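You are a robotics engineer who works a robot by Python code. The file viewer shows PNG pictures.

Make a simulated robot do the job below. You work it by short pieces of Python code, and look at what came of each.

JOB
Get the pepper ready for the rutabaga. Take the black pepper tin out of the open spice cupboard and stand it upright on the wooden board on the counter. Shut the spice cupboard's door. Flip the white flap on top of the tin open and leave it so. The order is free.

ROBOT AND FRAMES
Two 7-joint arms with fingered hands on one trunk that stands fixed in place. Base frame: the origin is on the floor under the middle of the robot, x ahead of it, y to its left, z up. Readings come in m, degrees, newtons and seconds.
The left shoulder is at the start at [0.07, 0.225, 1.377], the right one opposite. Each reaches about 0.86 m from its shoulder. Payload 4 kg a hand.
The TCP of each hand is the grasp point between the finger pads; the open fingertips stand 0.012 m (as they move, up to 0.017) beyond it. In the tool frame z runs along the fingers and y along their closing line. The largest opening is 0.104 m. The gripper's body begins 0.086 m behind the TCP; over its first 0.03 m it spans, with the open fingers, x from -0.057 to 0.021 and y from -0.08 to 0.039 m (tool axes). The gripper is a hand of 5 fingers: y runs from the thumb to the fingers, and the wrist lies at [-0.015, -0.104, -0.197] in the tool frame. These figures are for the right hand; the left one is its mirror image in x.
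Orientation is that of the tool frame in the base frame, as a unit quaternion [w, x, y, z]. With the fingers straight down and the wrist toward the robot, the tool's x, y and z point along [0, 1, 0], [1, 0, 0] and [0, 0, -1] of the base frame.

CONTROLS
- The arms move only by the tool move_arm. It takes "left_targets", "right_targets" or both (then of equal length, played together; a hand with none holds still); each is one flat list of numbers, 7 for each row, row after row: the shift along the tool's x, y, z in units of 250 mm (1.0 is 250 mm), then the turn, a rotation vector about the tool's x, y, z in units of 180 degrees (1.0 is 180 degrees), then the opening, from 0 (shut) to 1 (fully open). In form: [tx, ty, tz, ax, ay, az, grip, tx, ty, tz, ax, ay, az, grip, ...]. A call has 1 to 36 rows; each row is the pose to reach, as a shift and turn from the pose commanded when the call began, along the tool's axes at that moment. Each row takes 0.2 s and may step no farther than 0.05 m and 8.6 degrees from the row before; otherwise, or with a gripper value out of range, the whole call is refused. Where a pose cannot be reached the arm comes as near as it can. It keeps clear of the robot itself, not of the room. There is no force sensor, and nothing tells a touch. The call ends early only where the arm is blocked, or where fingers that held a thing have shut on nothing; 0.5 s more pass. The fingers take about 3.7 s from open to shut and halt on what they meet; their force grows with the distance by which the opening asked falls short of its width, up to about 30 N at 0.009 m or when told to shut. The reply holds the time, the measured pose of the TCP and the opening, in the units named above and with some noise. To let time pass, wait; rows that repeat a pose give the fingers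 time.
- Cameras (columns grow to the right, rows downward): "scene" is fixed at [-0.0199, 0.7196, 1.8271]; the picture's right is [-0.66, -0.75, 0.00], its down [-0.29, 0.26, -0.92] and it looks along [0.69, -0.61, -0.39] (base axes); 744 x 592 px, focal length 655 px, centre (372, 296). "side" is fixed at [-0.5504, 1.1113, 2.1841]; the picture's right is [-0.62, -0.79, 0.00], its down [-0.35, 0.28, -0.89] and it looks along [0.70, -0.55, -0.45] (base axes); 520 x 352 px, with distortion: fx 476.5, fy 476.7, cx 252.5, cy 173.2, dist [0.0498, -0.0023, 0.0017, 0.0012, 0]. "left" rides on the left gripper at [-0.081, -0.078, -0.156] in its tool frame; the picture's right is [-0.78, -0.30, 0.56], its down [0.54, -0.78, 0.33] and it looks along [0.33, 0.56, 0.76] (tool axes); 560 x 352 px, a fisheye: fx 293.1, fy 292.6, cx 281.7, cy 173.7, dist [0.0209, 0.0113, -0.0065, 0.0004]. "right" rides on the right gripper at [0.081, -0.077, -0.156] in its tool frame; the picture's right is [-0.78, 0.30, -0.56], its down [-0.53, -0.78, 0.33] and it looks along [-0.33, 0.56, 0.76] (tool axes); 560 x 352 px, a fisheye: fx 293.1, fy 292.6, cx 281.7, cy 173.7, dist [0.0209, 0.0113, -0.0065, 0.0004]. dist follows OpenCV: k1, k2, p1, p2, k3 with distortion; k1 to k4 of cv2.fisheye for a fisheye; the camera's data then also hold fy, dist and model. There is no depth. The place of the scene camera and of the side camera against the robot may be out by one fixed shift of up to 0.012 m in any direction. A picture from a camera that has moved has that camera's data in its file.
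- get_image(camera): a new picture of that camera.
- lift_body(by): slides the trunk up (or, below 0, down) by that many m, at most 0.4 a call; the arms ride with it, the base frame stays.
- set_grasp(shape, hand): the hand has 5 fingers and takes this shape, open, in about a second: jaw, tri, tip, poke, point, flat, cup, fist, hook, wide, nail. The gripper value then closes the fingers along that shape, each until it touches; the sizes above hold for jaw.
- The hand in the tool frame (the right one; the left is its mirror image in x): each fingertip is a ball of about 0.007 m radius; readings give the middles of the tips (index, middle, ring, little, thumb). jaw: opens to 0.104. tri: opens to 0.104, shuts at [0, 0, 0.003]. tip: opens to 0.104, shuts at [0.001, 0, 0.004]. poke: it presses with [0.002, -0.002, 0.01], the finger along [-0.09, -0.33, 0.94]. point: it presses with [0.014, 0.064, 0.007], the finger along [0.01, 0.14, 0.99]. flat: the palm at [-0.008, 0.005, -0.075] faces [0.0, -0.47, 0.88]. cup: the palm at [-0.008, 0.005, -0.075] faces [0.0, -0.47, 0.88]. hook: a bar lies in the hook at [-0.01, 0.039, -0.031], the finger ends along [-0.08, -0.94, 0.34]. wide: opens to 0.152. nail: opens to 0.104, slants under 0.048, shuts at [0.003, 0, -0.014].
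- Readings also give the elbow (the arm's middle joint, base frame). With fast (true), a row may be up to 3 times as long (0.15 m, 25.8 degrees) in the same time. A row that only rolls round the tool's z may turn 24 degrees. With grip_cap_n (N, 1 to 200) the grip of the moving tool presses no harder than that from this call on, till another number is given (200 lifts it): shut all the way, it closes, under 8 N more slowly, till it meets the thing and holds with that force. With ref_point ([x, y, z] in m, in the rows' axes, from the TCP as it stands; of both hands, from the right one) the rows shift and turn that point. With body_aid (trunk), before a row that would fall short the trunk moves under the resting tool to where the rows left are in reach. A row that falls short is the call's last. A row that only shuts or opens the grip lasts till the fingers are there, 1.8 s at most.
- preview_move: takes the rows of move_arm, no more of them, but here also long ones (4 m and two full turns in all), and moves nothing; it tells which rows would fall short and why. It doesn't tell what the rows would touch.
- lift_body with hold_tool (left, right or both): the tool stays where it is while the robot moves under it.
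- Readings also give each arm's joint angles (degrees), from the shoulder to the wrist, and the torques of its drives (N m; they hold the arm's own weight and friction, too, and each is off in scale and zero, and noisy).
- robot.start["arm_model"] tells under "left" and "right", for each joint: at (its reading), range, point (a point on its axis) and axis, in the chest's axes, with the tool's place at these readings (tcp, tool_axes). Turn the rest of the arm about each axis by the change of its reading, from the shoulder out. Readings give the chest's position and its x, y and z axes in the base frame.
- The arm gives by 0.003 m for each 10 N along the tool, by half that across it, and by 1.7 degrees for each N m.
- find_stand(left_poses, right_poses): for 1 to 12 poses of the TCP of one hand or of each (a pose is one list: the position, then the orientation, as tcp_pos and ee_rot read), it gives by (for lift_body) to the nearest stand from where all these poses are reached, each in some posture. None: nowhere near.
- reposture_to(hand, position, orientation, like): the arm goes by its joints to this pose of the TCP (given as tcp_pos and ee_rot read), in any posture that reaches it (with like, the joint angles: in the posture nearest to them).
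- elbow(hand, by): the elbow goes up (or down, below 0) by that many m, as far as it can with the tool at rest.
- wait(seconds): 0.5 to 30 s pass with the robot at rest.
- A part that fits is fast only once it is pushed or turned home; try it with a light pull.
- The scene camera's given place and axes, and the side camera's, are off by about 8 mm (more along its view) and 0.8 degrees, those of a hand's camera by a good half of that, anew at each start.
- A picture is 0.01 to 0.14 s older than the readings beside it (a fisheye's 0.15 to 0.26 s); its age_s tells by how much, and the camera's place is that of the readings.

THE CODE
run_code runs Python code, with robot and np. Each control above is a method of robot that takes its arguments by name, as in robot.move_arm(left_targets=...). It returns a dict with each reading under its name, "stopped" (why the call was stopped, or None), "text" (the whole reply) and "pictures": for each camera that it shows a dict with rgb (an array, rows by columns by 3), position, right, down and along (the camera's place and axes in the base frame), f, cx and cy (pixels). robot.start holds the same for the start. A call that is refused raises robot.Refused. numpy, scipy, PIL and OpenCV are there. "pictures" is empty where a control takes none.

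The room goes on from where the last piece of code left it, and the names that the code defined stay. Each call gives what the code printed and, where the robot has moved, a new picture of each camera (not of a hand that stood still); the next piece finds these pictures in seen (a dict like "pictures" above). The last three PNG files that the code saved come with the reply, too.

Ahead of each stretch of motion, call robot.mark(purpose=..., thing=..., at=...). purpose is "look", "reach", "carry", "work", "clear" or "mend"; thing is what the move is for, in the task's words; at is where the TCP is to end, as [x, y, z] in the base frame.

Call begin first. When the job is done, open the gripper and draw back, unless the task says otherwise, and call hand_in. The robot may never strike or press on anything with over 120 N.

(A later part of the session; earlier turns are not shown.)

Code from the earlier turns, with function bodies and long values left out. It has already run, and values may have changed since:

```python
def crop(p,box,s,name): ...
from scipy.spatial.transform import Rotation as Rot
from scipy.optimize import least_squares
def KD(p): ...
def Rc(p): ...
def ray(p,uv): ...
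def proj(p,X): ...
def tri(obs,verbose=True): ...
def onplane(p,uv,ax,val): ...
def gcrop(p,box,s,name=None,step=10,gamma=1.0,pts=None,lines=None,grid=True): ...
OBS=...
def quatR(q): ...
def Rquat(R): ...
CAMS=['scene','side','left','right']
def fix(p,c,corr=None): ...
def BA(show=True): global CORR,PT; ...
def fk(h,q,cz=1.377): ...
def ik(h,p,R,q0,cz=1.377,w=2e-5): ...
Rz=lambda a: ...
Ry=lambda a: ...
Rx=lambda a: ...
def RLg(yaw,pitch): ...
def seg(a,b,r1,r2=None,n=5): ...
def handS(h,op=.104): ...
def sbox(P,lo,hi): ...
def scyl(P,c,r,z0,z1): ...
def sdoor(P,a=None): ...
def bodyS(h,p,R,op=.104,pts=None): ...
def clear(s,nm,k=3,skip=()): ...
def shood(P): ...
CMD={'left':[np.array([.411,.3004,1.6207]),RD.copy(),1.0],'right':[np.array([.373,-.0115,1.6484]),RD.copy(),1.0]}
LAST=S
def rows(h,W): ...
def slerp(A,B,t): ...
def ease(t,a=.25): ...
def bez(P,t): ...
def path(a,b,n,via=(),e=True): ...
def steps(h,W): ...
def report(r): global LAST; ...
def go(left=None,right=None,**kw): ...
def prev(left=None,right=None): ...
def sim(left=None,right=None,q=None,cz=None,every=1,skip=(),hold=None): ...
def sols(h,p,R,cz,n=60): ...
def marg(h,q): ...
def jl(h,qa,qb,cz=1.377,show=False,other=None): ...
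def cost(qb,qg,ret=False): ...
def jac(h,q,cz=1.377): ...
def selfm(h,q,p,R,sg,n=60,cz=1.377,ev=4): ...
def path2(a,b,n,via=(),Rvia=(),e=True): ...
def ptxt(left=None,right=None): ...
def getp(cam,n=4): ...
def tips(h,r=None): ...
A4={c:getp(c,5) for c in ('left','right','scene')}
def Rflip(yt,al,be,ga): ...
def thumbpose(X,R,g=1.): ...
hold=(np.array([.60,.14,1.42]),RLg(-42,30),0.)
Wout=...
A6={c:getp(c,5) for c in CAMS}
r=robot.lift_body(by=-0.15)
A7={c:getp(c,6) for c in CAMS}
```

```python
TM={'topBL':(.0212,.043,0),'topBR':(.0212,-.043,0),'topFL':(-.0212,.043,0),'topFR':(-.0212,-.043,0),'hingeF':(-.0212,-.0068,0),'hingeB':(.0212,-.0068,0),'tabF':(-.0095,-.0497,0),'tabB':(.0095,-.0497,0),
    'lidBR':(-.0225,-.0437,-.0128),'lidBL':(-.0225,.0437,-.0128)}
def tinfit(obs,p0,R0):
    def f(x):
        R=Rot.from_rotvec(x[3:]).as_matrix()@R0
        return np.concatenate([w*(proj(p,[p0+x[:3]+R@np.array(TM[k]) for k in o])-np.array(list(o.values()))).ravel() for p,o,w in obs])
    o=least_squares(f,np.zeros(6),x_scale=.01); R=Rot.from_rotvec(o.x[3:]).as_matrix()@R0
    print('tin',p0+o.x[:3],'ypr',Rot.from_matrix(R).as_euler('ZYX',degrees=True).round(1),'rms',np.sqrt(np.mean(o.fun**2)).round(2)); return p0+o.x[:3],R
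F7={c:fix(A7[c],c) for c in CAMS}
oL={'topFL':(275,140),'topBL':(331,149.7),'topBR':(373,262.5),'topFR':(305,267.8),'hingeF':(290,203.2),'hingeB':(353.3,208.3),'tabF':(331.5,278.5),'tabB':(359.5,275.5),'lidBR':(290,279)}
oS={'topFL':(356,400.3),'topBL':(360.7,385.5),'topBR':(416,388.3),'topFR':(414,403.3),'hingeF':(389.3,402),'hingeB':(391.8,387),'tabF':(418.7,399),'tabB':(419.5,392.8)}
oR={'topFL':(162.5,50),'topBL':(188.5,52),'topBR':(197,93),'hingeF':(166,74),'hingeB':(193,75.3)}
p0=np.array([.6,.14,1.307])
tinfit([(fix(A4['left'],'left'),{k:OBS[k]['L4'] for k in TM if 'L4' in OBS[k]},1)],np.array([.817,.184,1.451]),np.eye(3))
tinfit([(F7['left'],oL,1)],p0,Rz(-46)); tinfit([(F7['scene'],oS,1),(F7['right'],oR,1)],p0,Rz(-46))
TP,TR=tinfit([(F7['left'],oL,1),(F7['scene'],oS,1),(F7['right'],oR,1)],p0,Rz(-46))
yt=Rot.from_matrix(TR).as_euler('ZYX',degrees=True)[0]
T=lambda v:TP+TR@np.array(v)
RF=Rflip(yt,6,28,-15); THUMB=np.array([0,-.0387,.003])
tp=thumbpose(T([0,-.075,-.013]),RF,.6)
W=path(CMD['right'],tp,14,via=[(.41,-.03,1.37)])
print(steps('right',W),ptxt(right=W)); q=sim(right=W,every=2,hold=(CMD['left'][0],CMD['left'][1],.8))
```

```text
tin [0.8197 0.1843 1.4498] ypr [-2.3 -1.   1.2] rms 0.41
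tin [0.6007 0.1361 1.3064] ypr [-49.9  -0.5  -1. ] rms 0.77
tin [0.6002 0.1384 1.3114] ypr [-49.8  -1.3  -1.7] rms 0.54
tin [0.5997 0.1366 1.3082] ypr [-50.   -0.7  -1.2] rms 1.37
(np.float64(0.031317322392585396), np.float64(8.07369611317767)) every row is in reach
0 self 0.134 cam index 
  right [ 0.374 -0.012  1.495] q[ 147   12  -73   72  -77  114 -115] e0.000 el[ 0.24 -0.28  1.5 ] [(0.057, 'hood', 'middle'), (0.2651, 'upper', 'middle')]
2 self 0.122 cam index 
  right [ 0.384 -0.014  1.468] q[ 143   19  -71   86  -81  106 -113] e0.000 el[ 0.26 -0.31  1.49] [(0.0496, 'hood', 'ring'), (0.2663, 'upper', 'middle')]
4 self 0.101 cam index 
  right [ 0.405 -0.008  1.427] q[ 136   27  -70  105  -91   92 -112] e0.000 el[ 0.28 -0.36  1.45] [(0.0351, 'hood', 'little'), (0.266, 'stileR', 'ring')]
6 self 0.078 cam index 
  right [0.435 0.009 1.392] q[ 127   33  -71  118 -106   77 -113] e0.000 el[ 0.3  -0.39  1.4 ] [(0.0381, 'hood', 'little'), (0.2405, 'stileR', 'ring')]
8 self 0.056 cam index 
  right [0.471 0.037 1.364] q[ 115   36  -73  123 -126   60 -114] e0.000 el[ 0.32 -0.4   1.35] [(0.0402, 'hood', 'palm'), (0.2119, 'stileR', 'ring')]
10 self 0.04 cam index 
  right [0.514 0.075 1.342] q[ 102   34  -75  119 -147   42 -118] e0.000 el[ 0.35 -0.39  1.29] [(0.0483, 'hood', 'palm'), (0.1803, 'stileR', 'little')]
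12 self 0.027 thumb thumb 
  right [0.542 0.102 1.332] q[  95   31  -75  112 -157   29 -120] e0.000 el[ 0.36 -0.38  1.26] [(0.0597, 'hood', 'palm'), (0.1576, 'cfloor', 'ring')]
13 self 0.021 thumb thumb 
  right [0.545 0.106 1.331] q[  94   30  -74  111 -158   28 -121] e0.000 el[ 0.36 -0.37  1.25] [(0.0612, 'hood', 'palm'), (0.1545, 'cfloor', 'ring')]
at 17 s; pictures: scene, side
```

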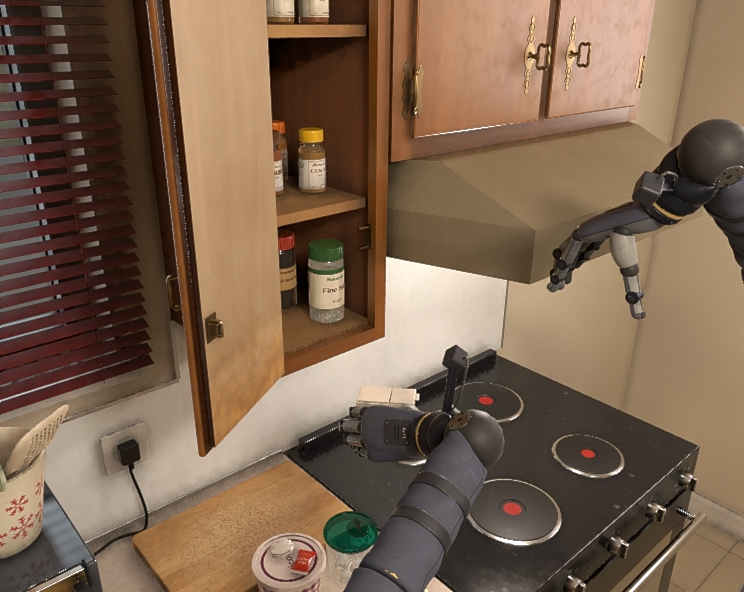

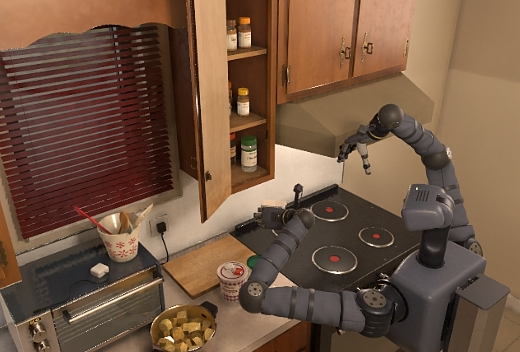

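```python
RF=Rflip(yt,9,28,-15); tp=thumbpose(T([0,-.073,-.012]),RF,.6)
W=path(CMD['right'],tp,14,via=[(.41,-.025,1.36)]); print(steps('right',W))
robot.mark(purpose='reach',thing='white flap on the tin',at=thumbpose(T([0,-.053,-.012]),RF)[0].tolist())
r=go(right=W); print(r['right_fingertips'],r['left_fingertips'])
def look(n=5):
    global F
    F={c:fix(getp(c,n),c) for c in ('left','right','scene')}
    pts=np.r_[[T(v) for v in TM.values()],tips('right')[4:],tips('left')[4:]]
    gcrop(F['left'],(230,110,470,352),5,'a.png',10,0.7,pts=pts)
    gcrop(F['right'],(130,140,370,352),5,'b.png',10,0.7,pts=pts)
    gcrop(F['scene'],(335,320,495,440),8,'c.png',10,0.7,pts=pts)
    print('thumb in tin',(tips('right')[4]-TP)@TR,'left thumb',(tips('left')[4]-TP)@TR)
look()
```

```text
(np.float64(0.03072817942023494), np.float64(8.260379757793196))
stopped None t 20.2 chest [0.0006, -0.0007, 1.2268]
left [0.5995 0.1408 1.2699] err [-0.0005  0.0008 -0.0001] [-0.17  0.01  0.07] open 0.0834 
  q [94.8, 48.4, -70.2, 120.1, 42.6, -83.2, 137.7] tq [13.05, 0.77, 6.6, -0.98, -1.1, 0.42, -0.1] elbow [0.3005, 0.4586, 1.253]
right [0.5475 0.1079 1.3321] err [ 0.0016  0.0006 -0.0001] [0.15 0.05 0.07] open 0.0638 
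  q [93.2, 30.0, -73.3, 108.7, -153.0, 23.4, -126.2] tq [15.32, 0.15, 8.17, -0.91, -0.51, -0.38, -0.02] elbow [0.3648, -0.3731, 1.2491]
[[0.0051, 0.0384, 0.0039], [-0.0112, 0.0381, 0.0041], [-0.0268, 0.0389, 0.0009], [-0.0429, 0.0416, -0.0122], [-0.0006, -0.0396, 0.0034]] [[-0.0057, 0.0459, 0.0041], [0.0115, 0.0449, 0.0039], [0.0278, 0.0453, 0.0004], [0.0433, 0.0438, -0.0131], [0.001, -0.0478, 0.0041]]
thumb in tin [ 0.0012 -0.0712 -0.0129] left thumb [ 0.0059 -0.0435 -0.0421]
at 20 s; pictures: scene, right, side, a.png, b.png, c.png
```

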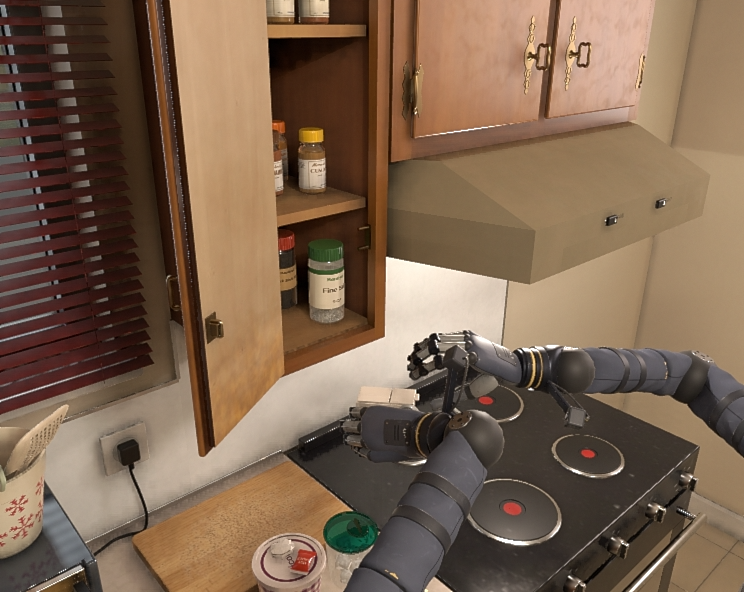

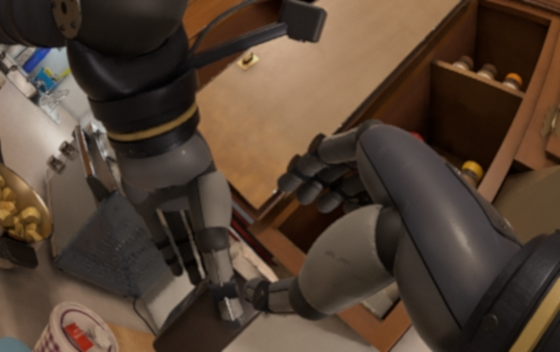

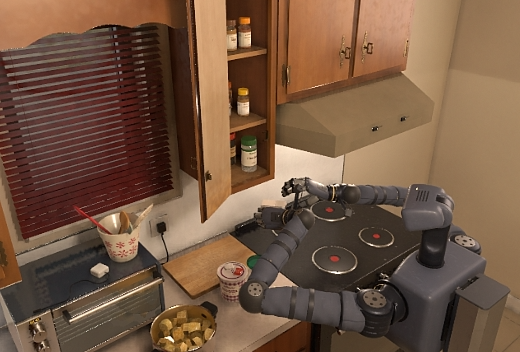

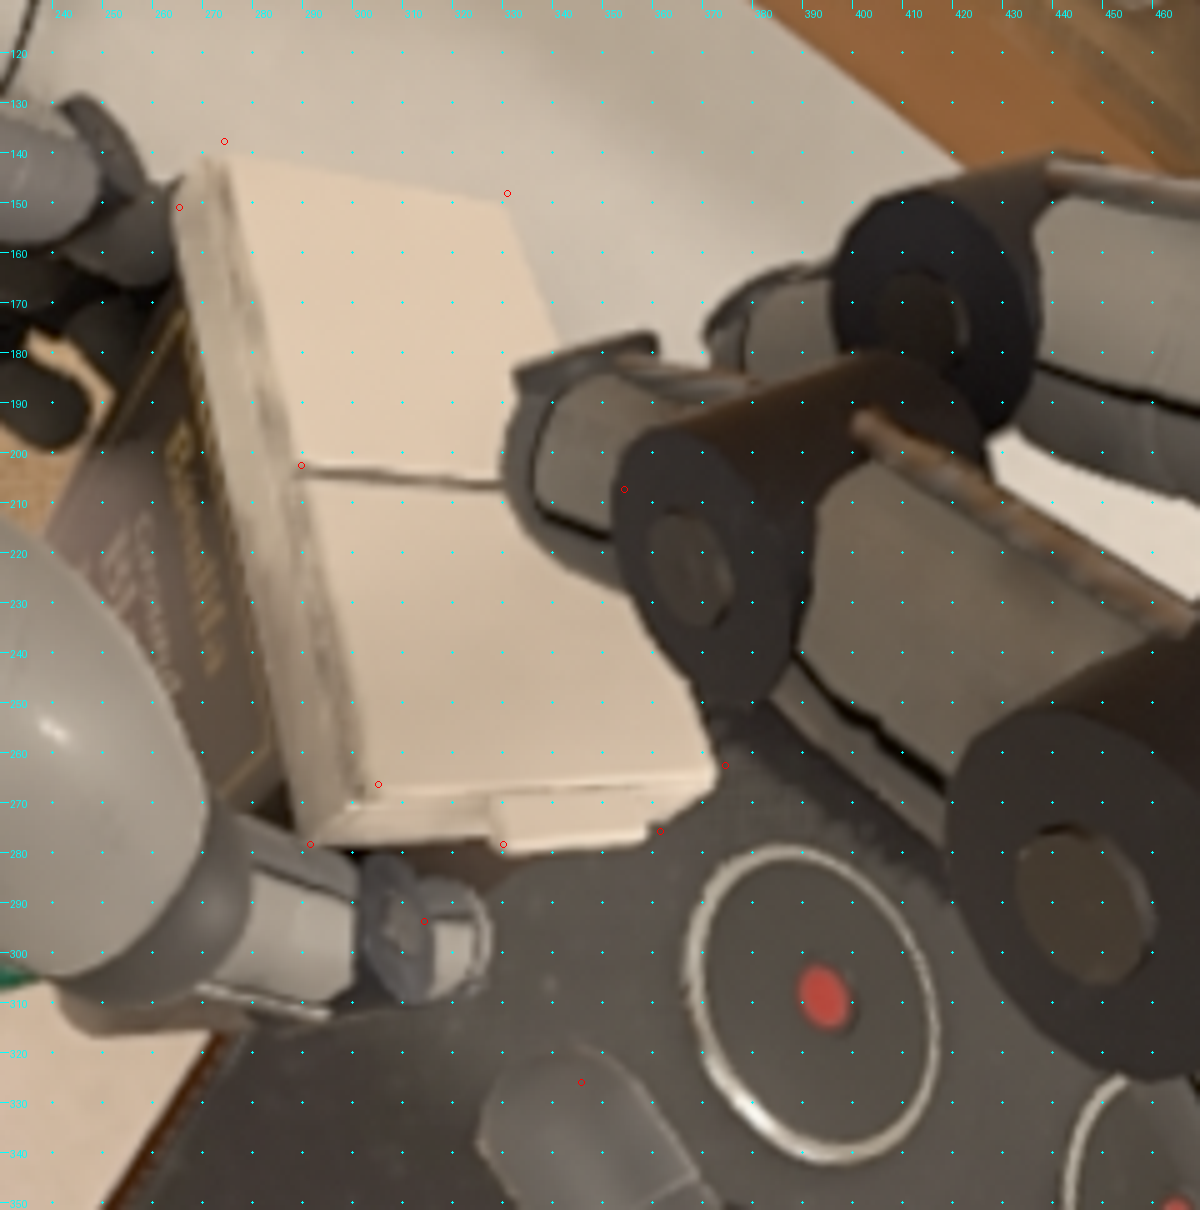

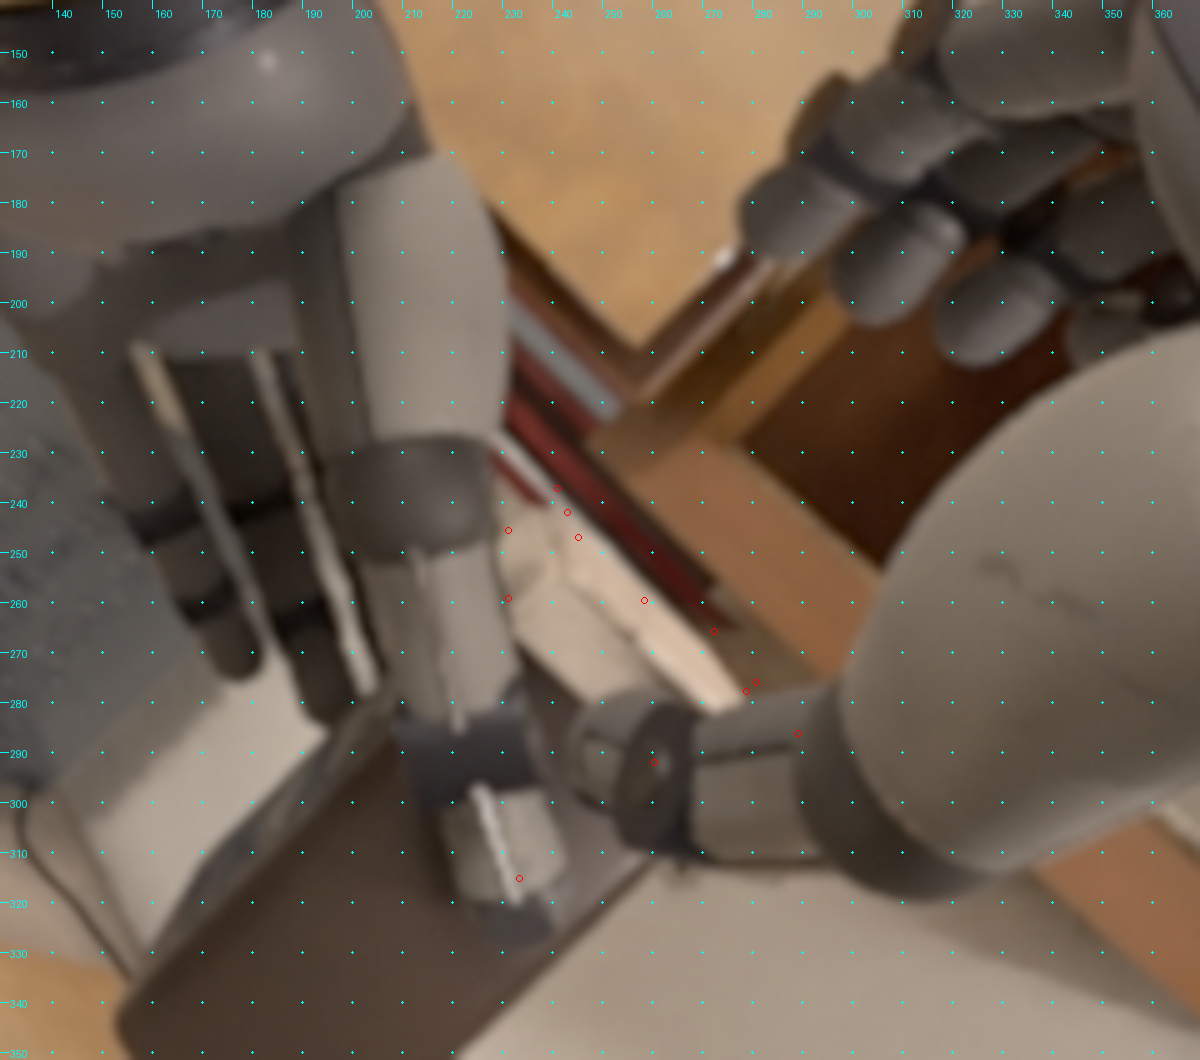

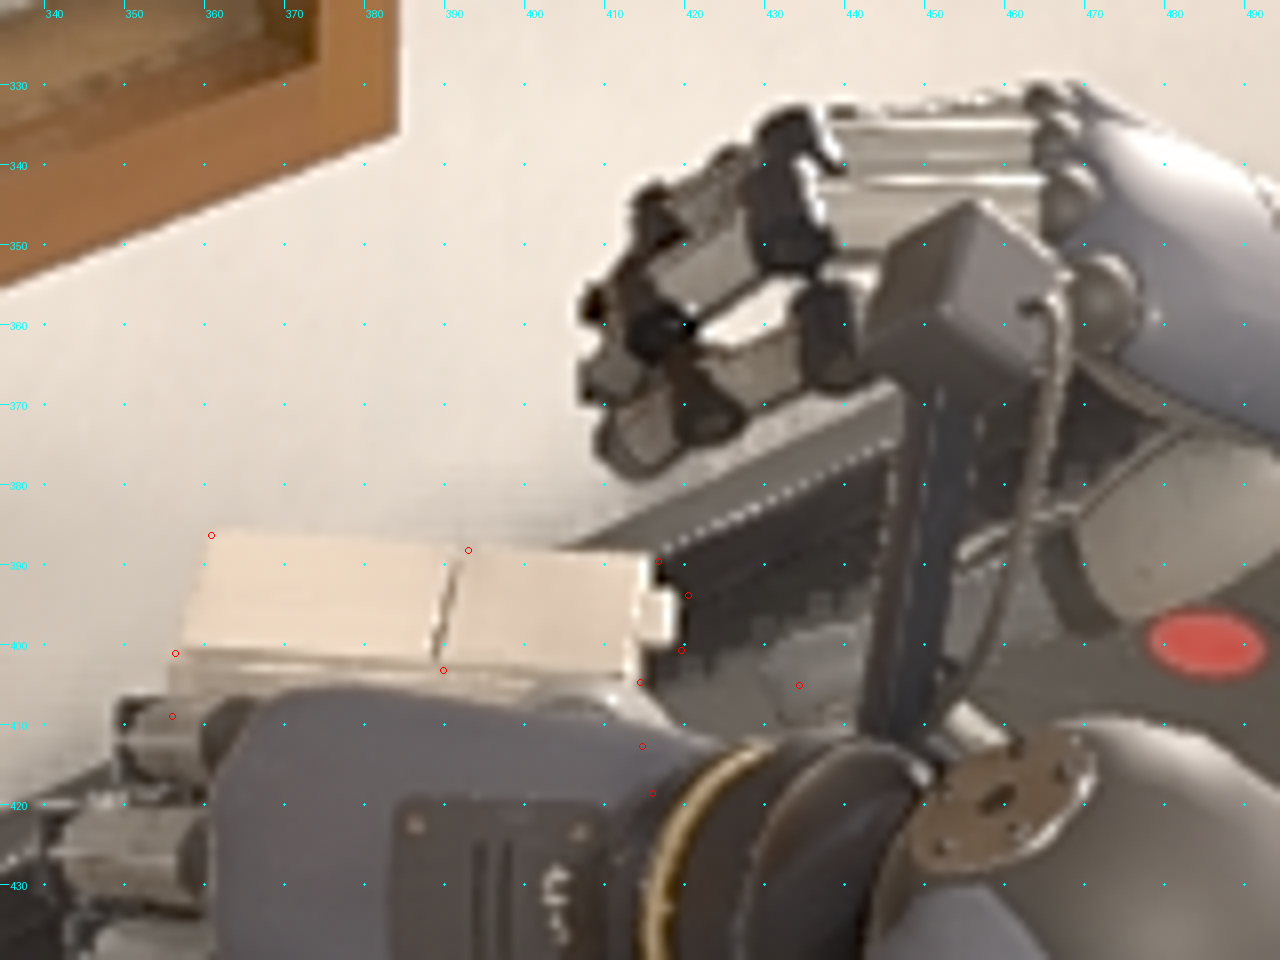

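```python
THUMB=np.array(LAST['right_fingertips'][4])
def rel(d,g=.6,R=None):
    return (CMD['right'][0]+TR@np.array(d),CMD['right'][1] if R is None else R,g)
W=[rel([.0005,.010,0]),rel([.001,.017,0]),rel([.001,.021,0])]
robot.mark(purpose='reach',thing='white flap on the tin',at=W[-1][0].tolist())
r=go(right=W); print(r['right_fingertips'][4],r['left_fingertips'])
look()
```

```text
stopped None t 21.2 chest [0.0001, -0.0004, 1.2276]
left [0.6007 0.1411 1.2698] err [ 0.0007  0.0011 -0.0002] [-0.17  0.01  0.07] open 0.0834 
  q [94.6, 48.5, -70.4, 120.3, 42.4, -83.1, 137.8] tq [14.41, -0.06, 7.22, -1.55, -1.02, 0.31, -0.16] elbow [0.299, 0.4605, 1.2562]
right [0.5639 0.1211 1.3324] err [0.0012 0.0011 0.0007] [ 0.26  0.13 -0.15] open 0.0638 
  q [90.7, 26.6, -70.8, 104.5, -149.5, 23.0, -132.8] tq [16.65, 1.26, 7.63, -0.96, -0.45, -0.56, 0.04] elbow [0.3736, -0.3541, 1.2361]
[-0.0006, -0.0396, 0.0034] [[-0.0057, 0.0459, 0.0041], [0.0115, 0.0449, 0.0039], [0.0278, 0.0453, 0.0004], [0.0433, 0.0438, -0.0131], [0.001, -0.0478, 0.0041]]
thumb in tin [ 0.0015 -0.0502 -0.0122] left thumb [ 0.0064 -0.0424 -0.0422]
at 21 s; pictures: scene, right, side, a.png, b.png, c.png
```

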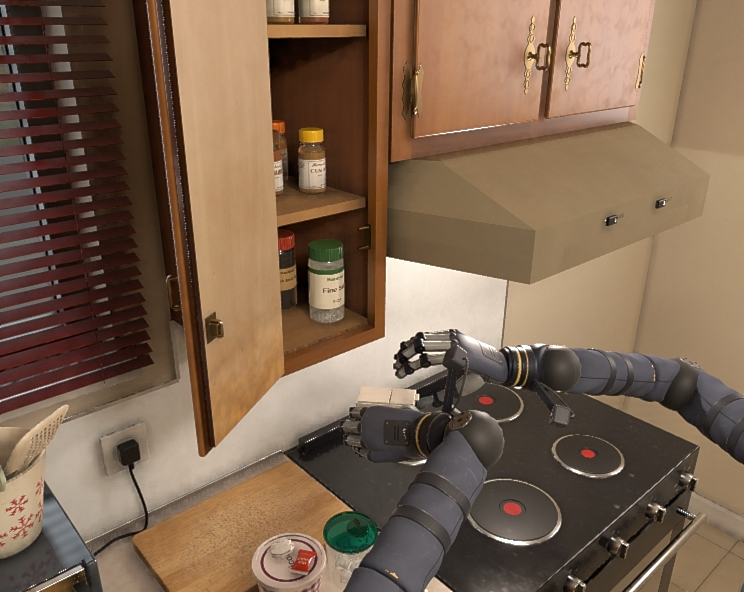

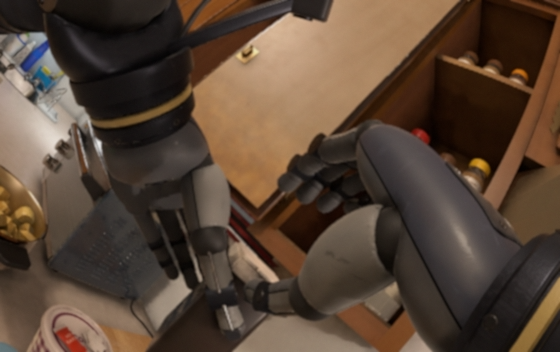

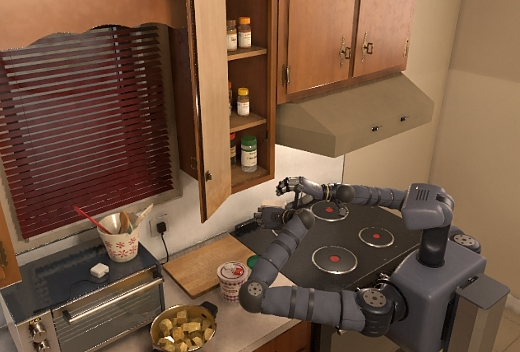

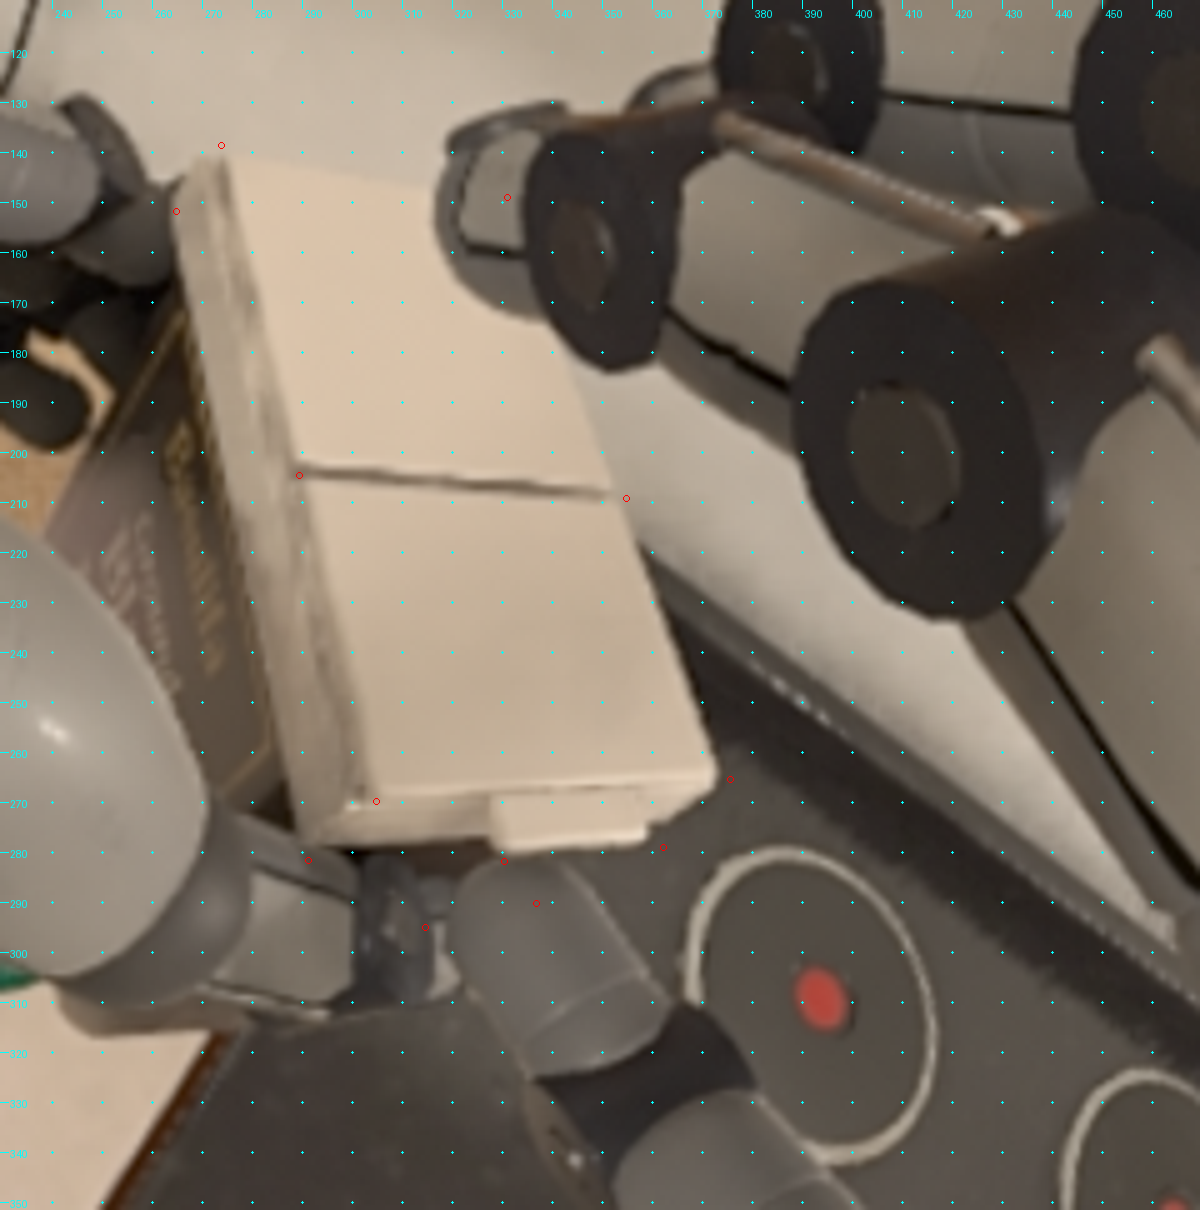

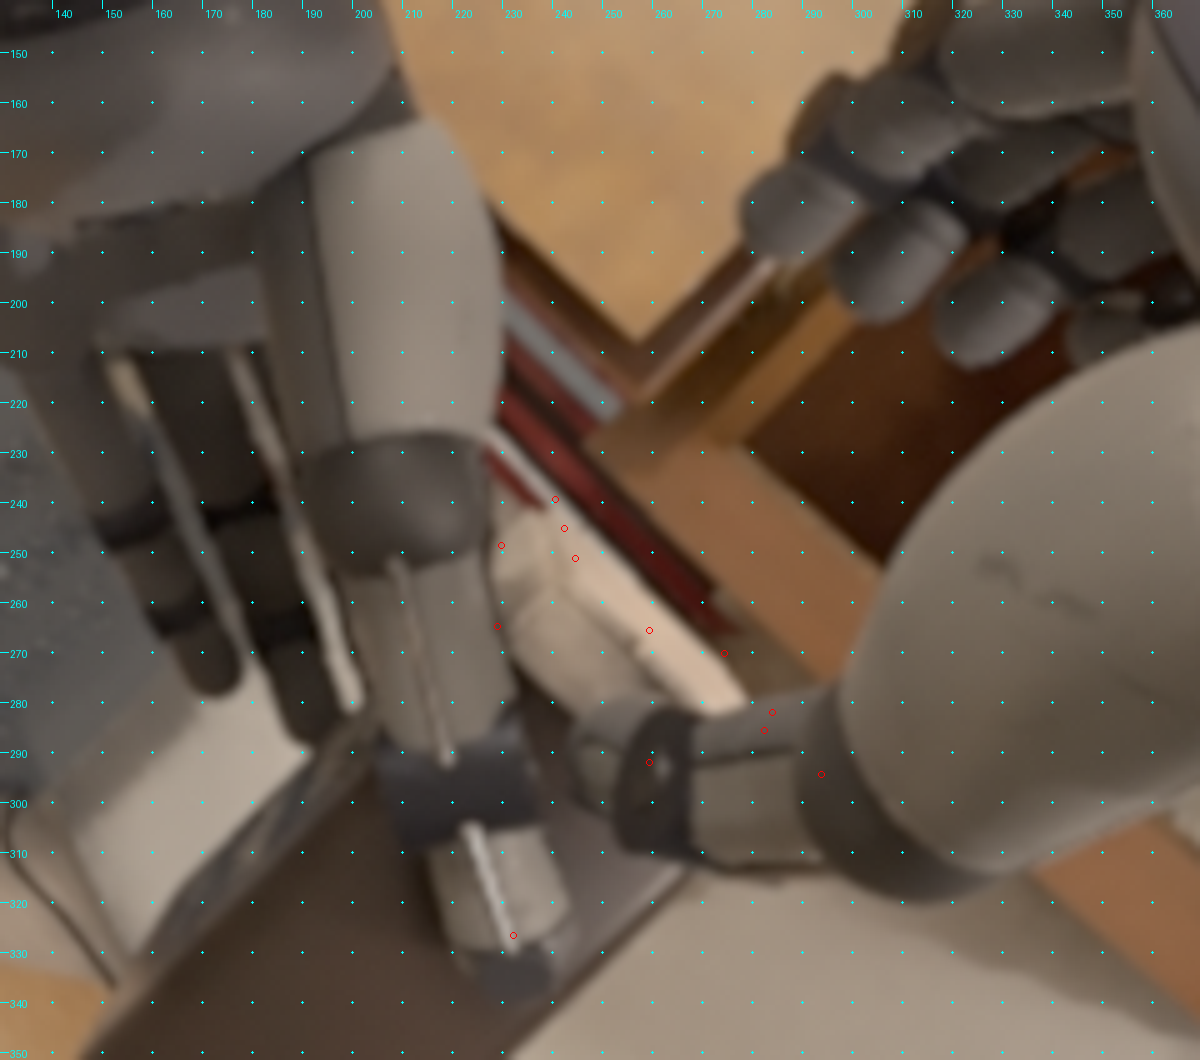

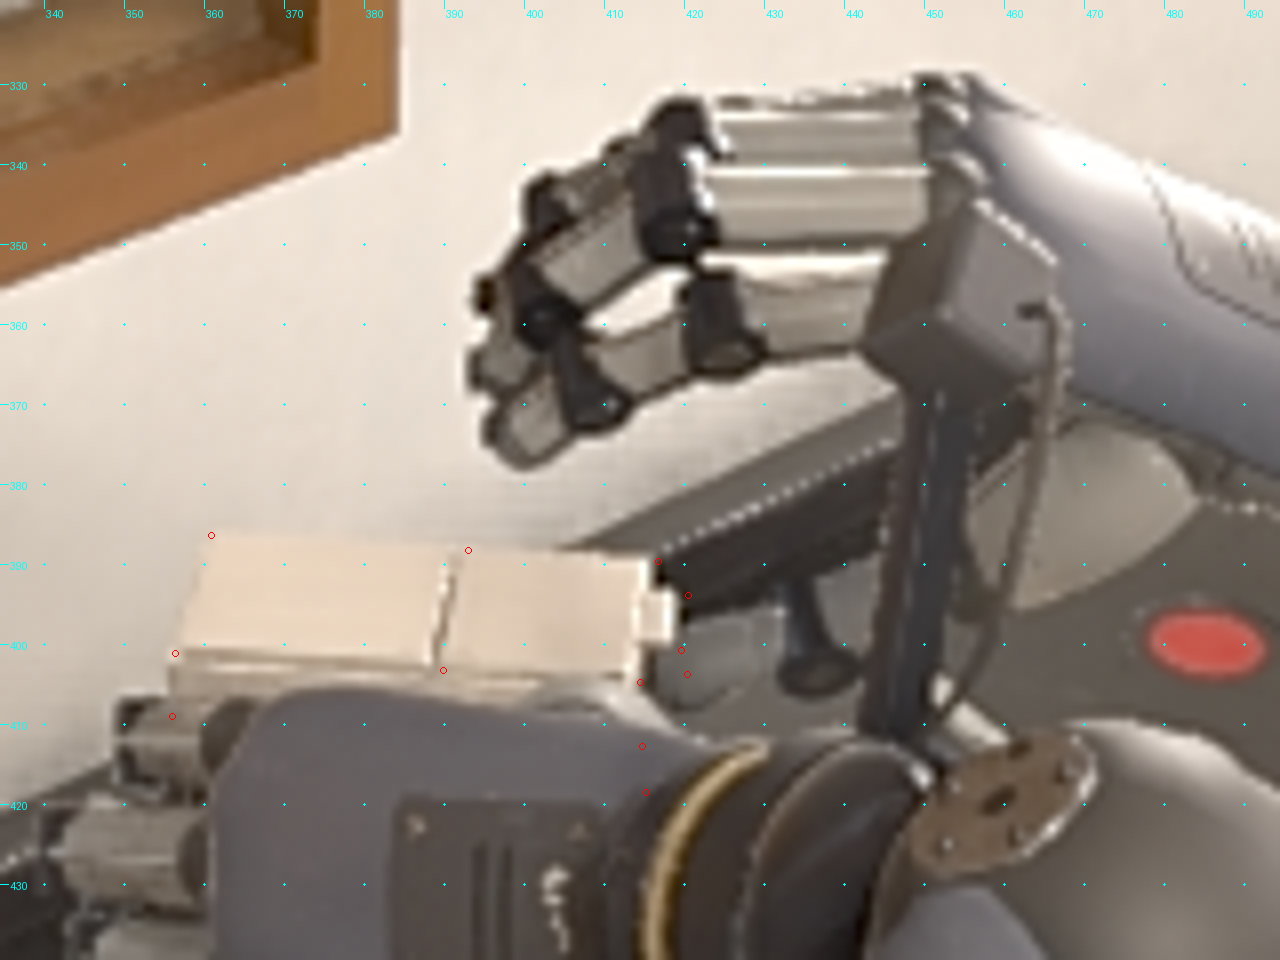

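```python
P_UNDER=CMD['right'][0].copy()
W=[rel([0,.0015,.002]),rel([0,.002,.007]),rel([0,.0025,.012]),rel([0,.005,.018]),rel([0,.010,.024])]
robot.mark(purpose='work',thing='white flap on the tin',at=(P_UNDER+TR@[0,.047,.043]).tolist())
r=go(right=W); print(r['right_fingertips'][4],r['left_fingertips'])
look()
```

```text
stopped None t 22.6 chest [0.0003, -0.0001, 1.2275]
left [0.6006 0.1409 1.2703] err [0.0006 0.0009 0.0003] [-0.17  0.01  0.07] open 0.0831 
  q [94.7, 48.4, -70.3, 120.3, 42.4, -83.2, 137.8] tq [13.65, 0.04, 6.81, -1.25, -1.0, 0.42, -0.14] elbow [0.2999, 0.4601, 1.2542]
right [0.5708 0.1273 1.3572] err [0.0003 0.0003 0.0017] [ 0.14  0.06 -0.23] open 0.0634 
  q [95.4, 25.1, -72.5, 100.6, -145.3, 21.8, -133.6] tq [15.63, 0.27, 7.82, -0.6, -0.57, -0.44, 0.05] elbow [0.3771, -0.3491, 1.2616]
[-0.0006, -0.0396, 0.0034] [[-0.0057, 0.0459, 0.0041], [0.0104, 0.0448, 0.0047], [0.0283, 0.0455, 0.002], [0.0433, 0.0438, -0.0131], [0.001, -0.0478, 0.0041]]
thumb in tin [ 0.0016 -0.0415  0.0128] left thumb [ 0.0065 -0.0426 -0.0417]
at 23 s; pictures: scene, right, side, a.png, b.png, c.png
```

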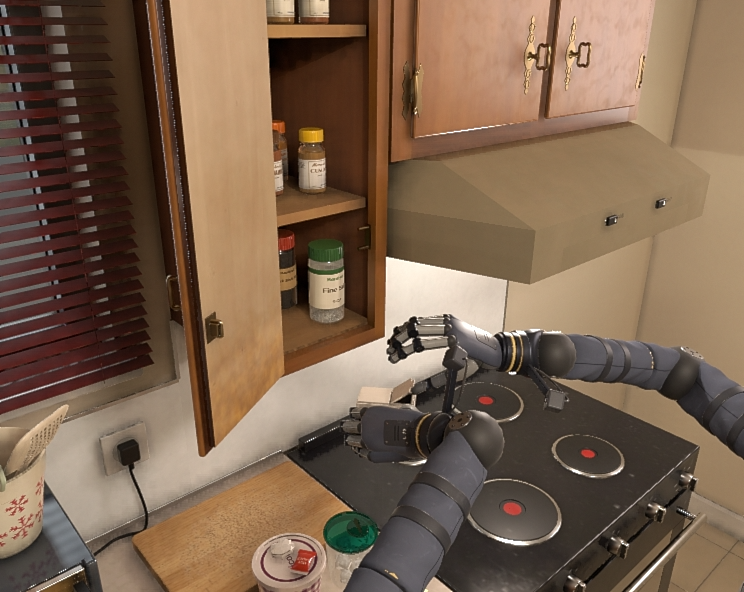

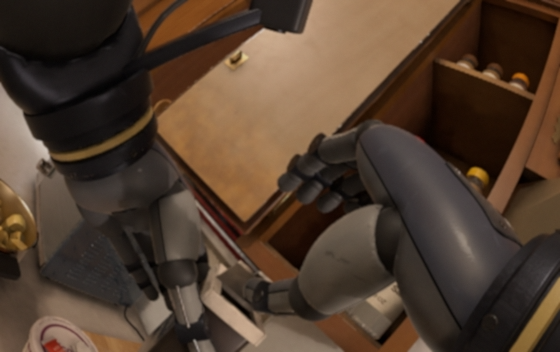

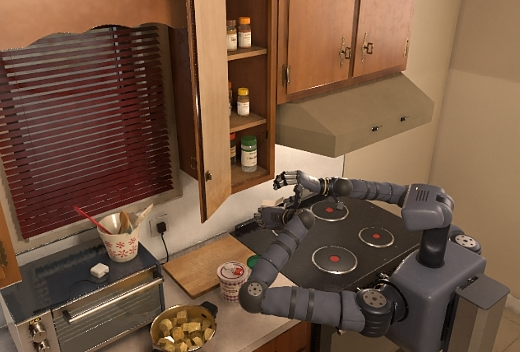

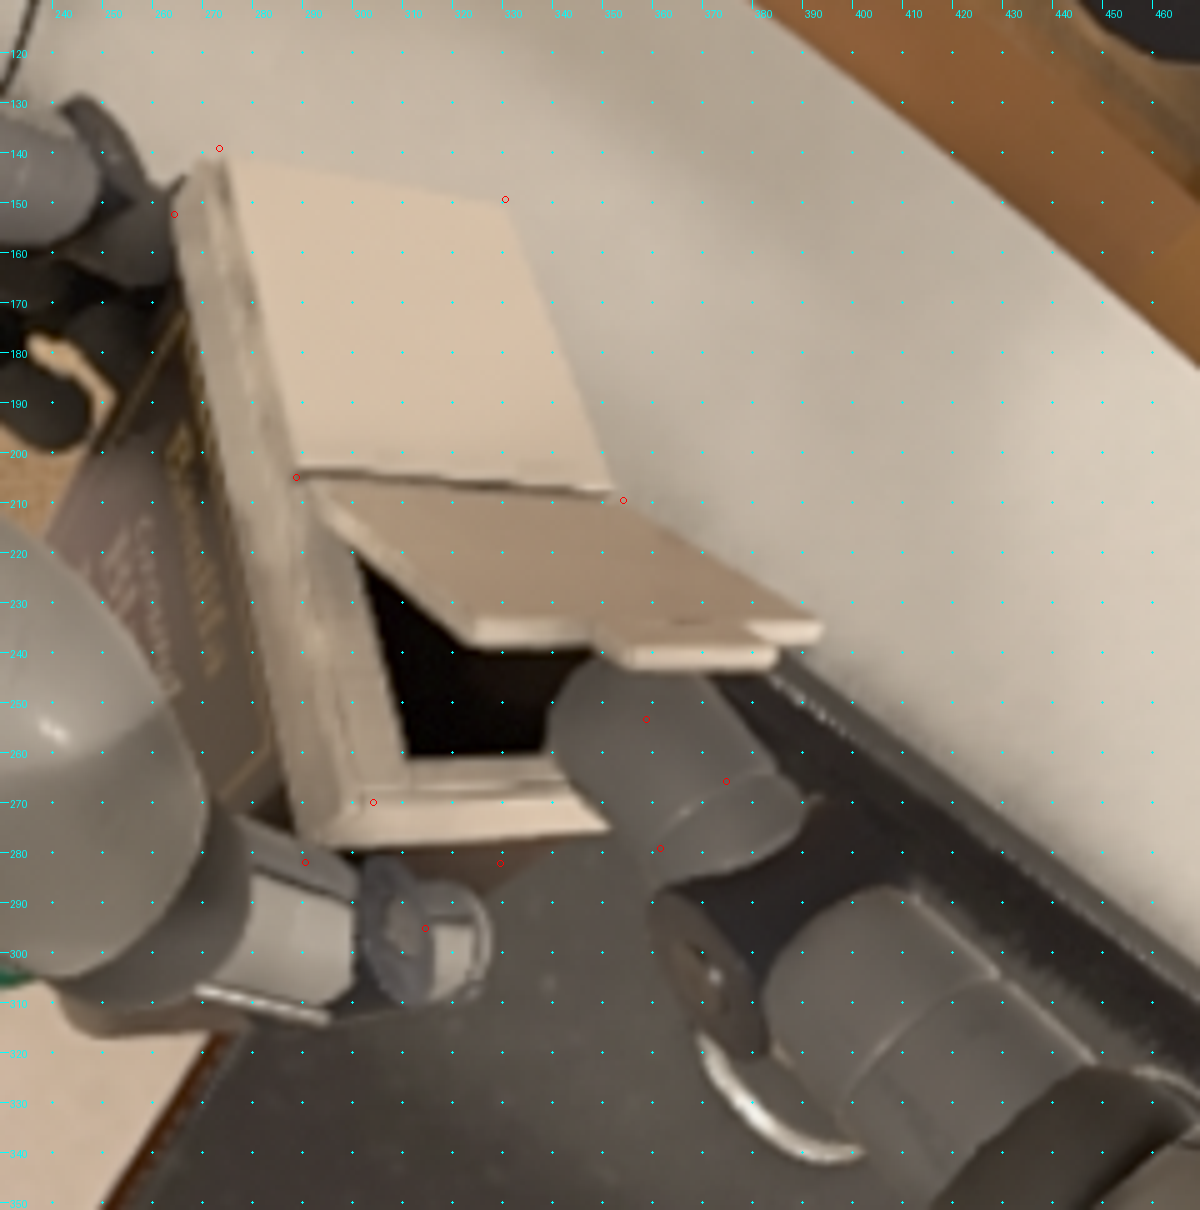

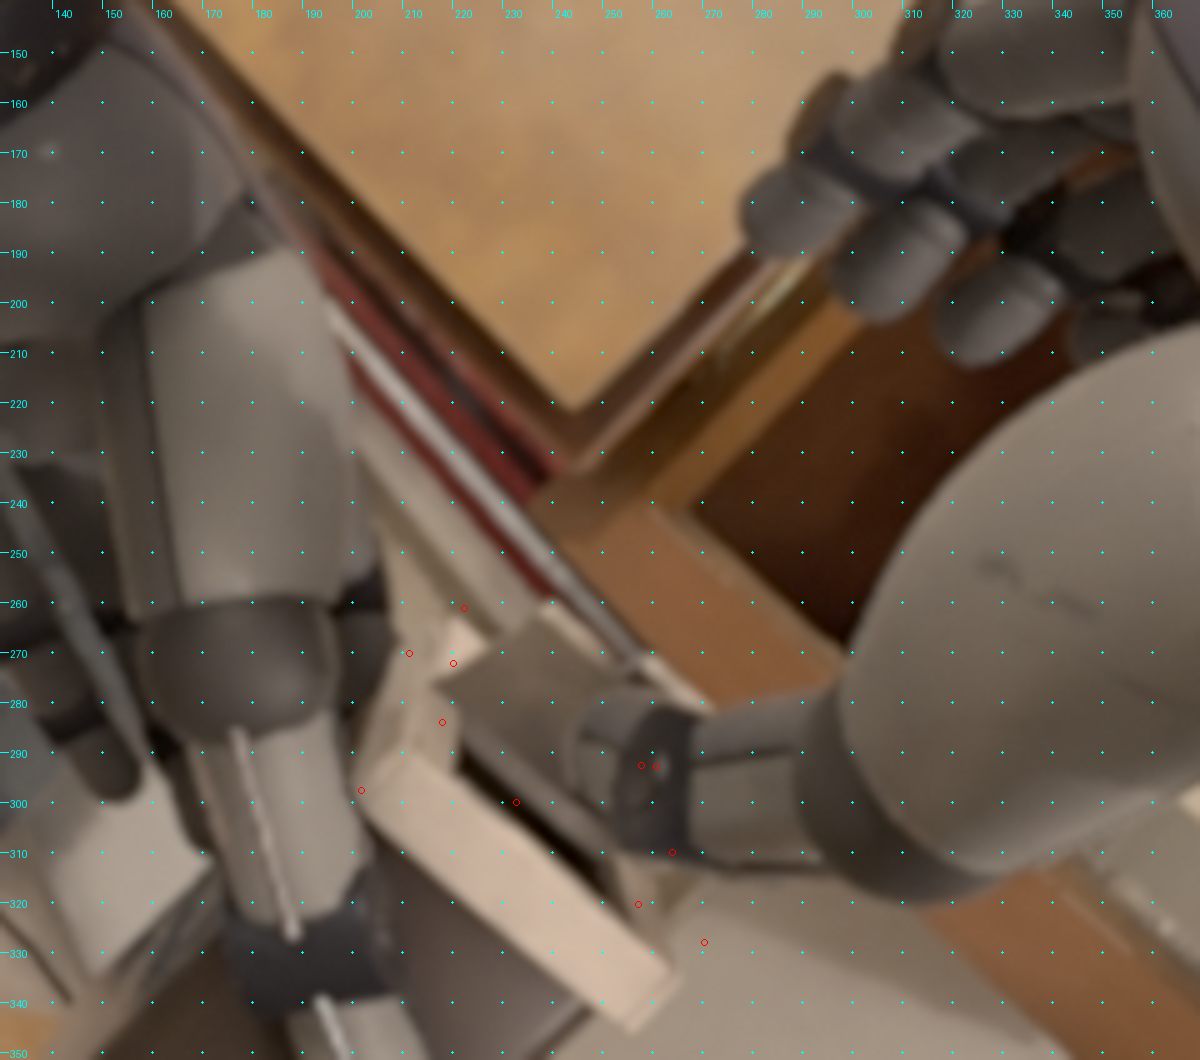

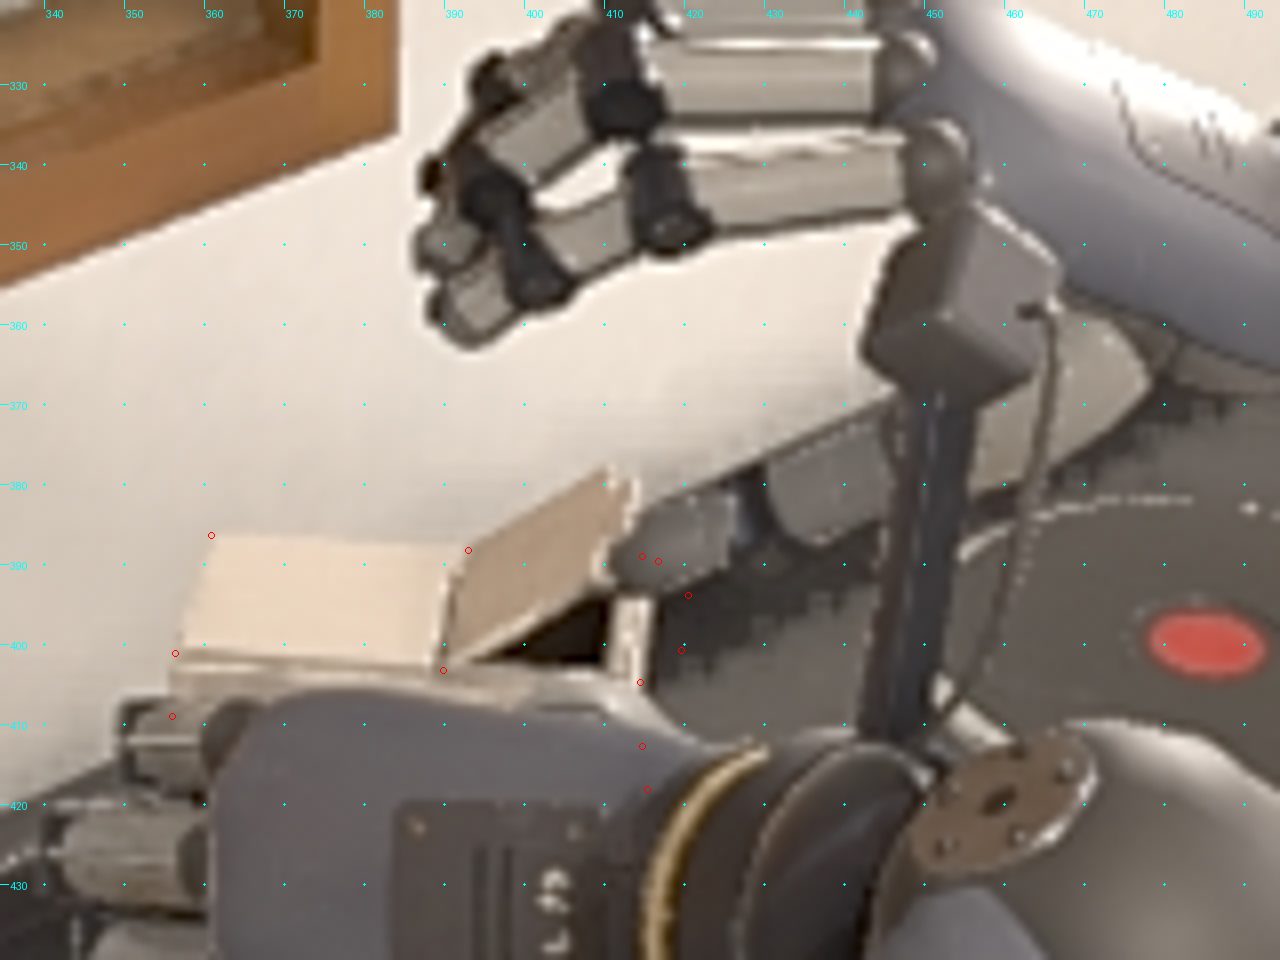

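```python
W=[rel([0,.006,.006]),rel([0,.015,.012]),rel([0,.024,.017]),rel([0,.031,.019]),rel([0,.035,.0195])]
print(ptxt(right=W)); q=sim(right=W,every=4,hold=(CMD['left'][0],CMD['left'][1],.8))
c=clear(*bodyS('right',W[-1][0],W[-1][1],.063),k=1)[0][0]
if c>.012:
    robot.mark(purpose='work',thing='white flap on the tin',at=W[-1][0].tolist())
    r=go(right=W); print(r['right_fingertips'][4],r['left_fingertips'])
    look()
```

```text
every row is in reach
0 self 0.032 thumb thumb 
  right [0.575 0.131 1.361] q[  97   24  -73   99 -144   21 -134] e0.000 el[ 0.38 -0.34  1.27] [(0.0371, 'hood', 'wrist'), (0.1336, 'cfloor', 'ring')]
4 self 0.045 cam palm 
  right [0.598 0.15  1.374] q[ 100   20  -76   91 -141   17 -136] e0.000 el[ 0.38 -0.32  1.29] [(0.027, 'hood', 'wrist'), (0.1145, 'door', 'ring')]
stopped None t 24.1 chest [0.0002, -0.0003, 1.2275]
left [0.5997 0.1404 1.27  ] err [-0.0003  0.0004  0.    ] [-0.17  0.01  0.07] open 0.0831 
  q [94.7, 48.4, -70.3, 120.3, 42.4, -83.2, 137.8] tq [13.49, 0.57, 6.87, -1.19, -1.05, 0.42, -0.14] elbow [0.2999, 0.4601, 1.2542]
right [0.5973 0.1491 1.3751] err [-0.0002 -0.0008  0.0009] [ 0.23  0.25 -0.07] open 0.0634 
  q [100.0, 20.2, -76.1, 90.8, -140.9, 17.5, -135.6] tq [16.44, 0.44, 8.11, -1.52, -0.52, -0.42, 0.02] elbow [0.38, -0.3218, 1.2852]
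[-0.0006, -0.0396, 0.0034] [[-0.0057, 0.0459, 0.0041], [0.0104, 0.0448, 0.0047], [0.0277, 0.0453, -0.0004], [0.0433, 0.0438, -0.0131], [0.001, -0.0478, 0.0041]]
thumb in tin [ 0.002  -0.0076  0.0315] left thumb [ 0.0063 -0.0436 -0.042 ]
at 24 s; pictures: scene, right, side, a.png, b.png, c.png
```

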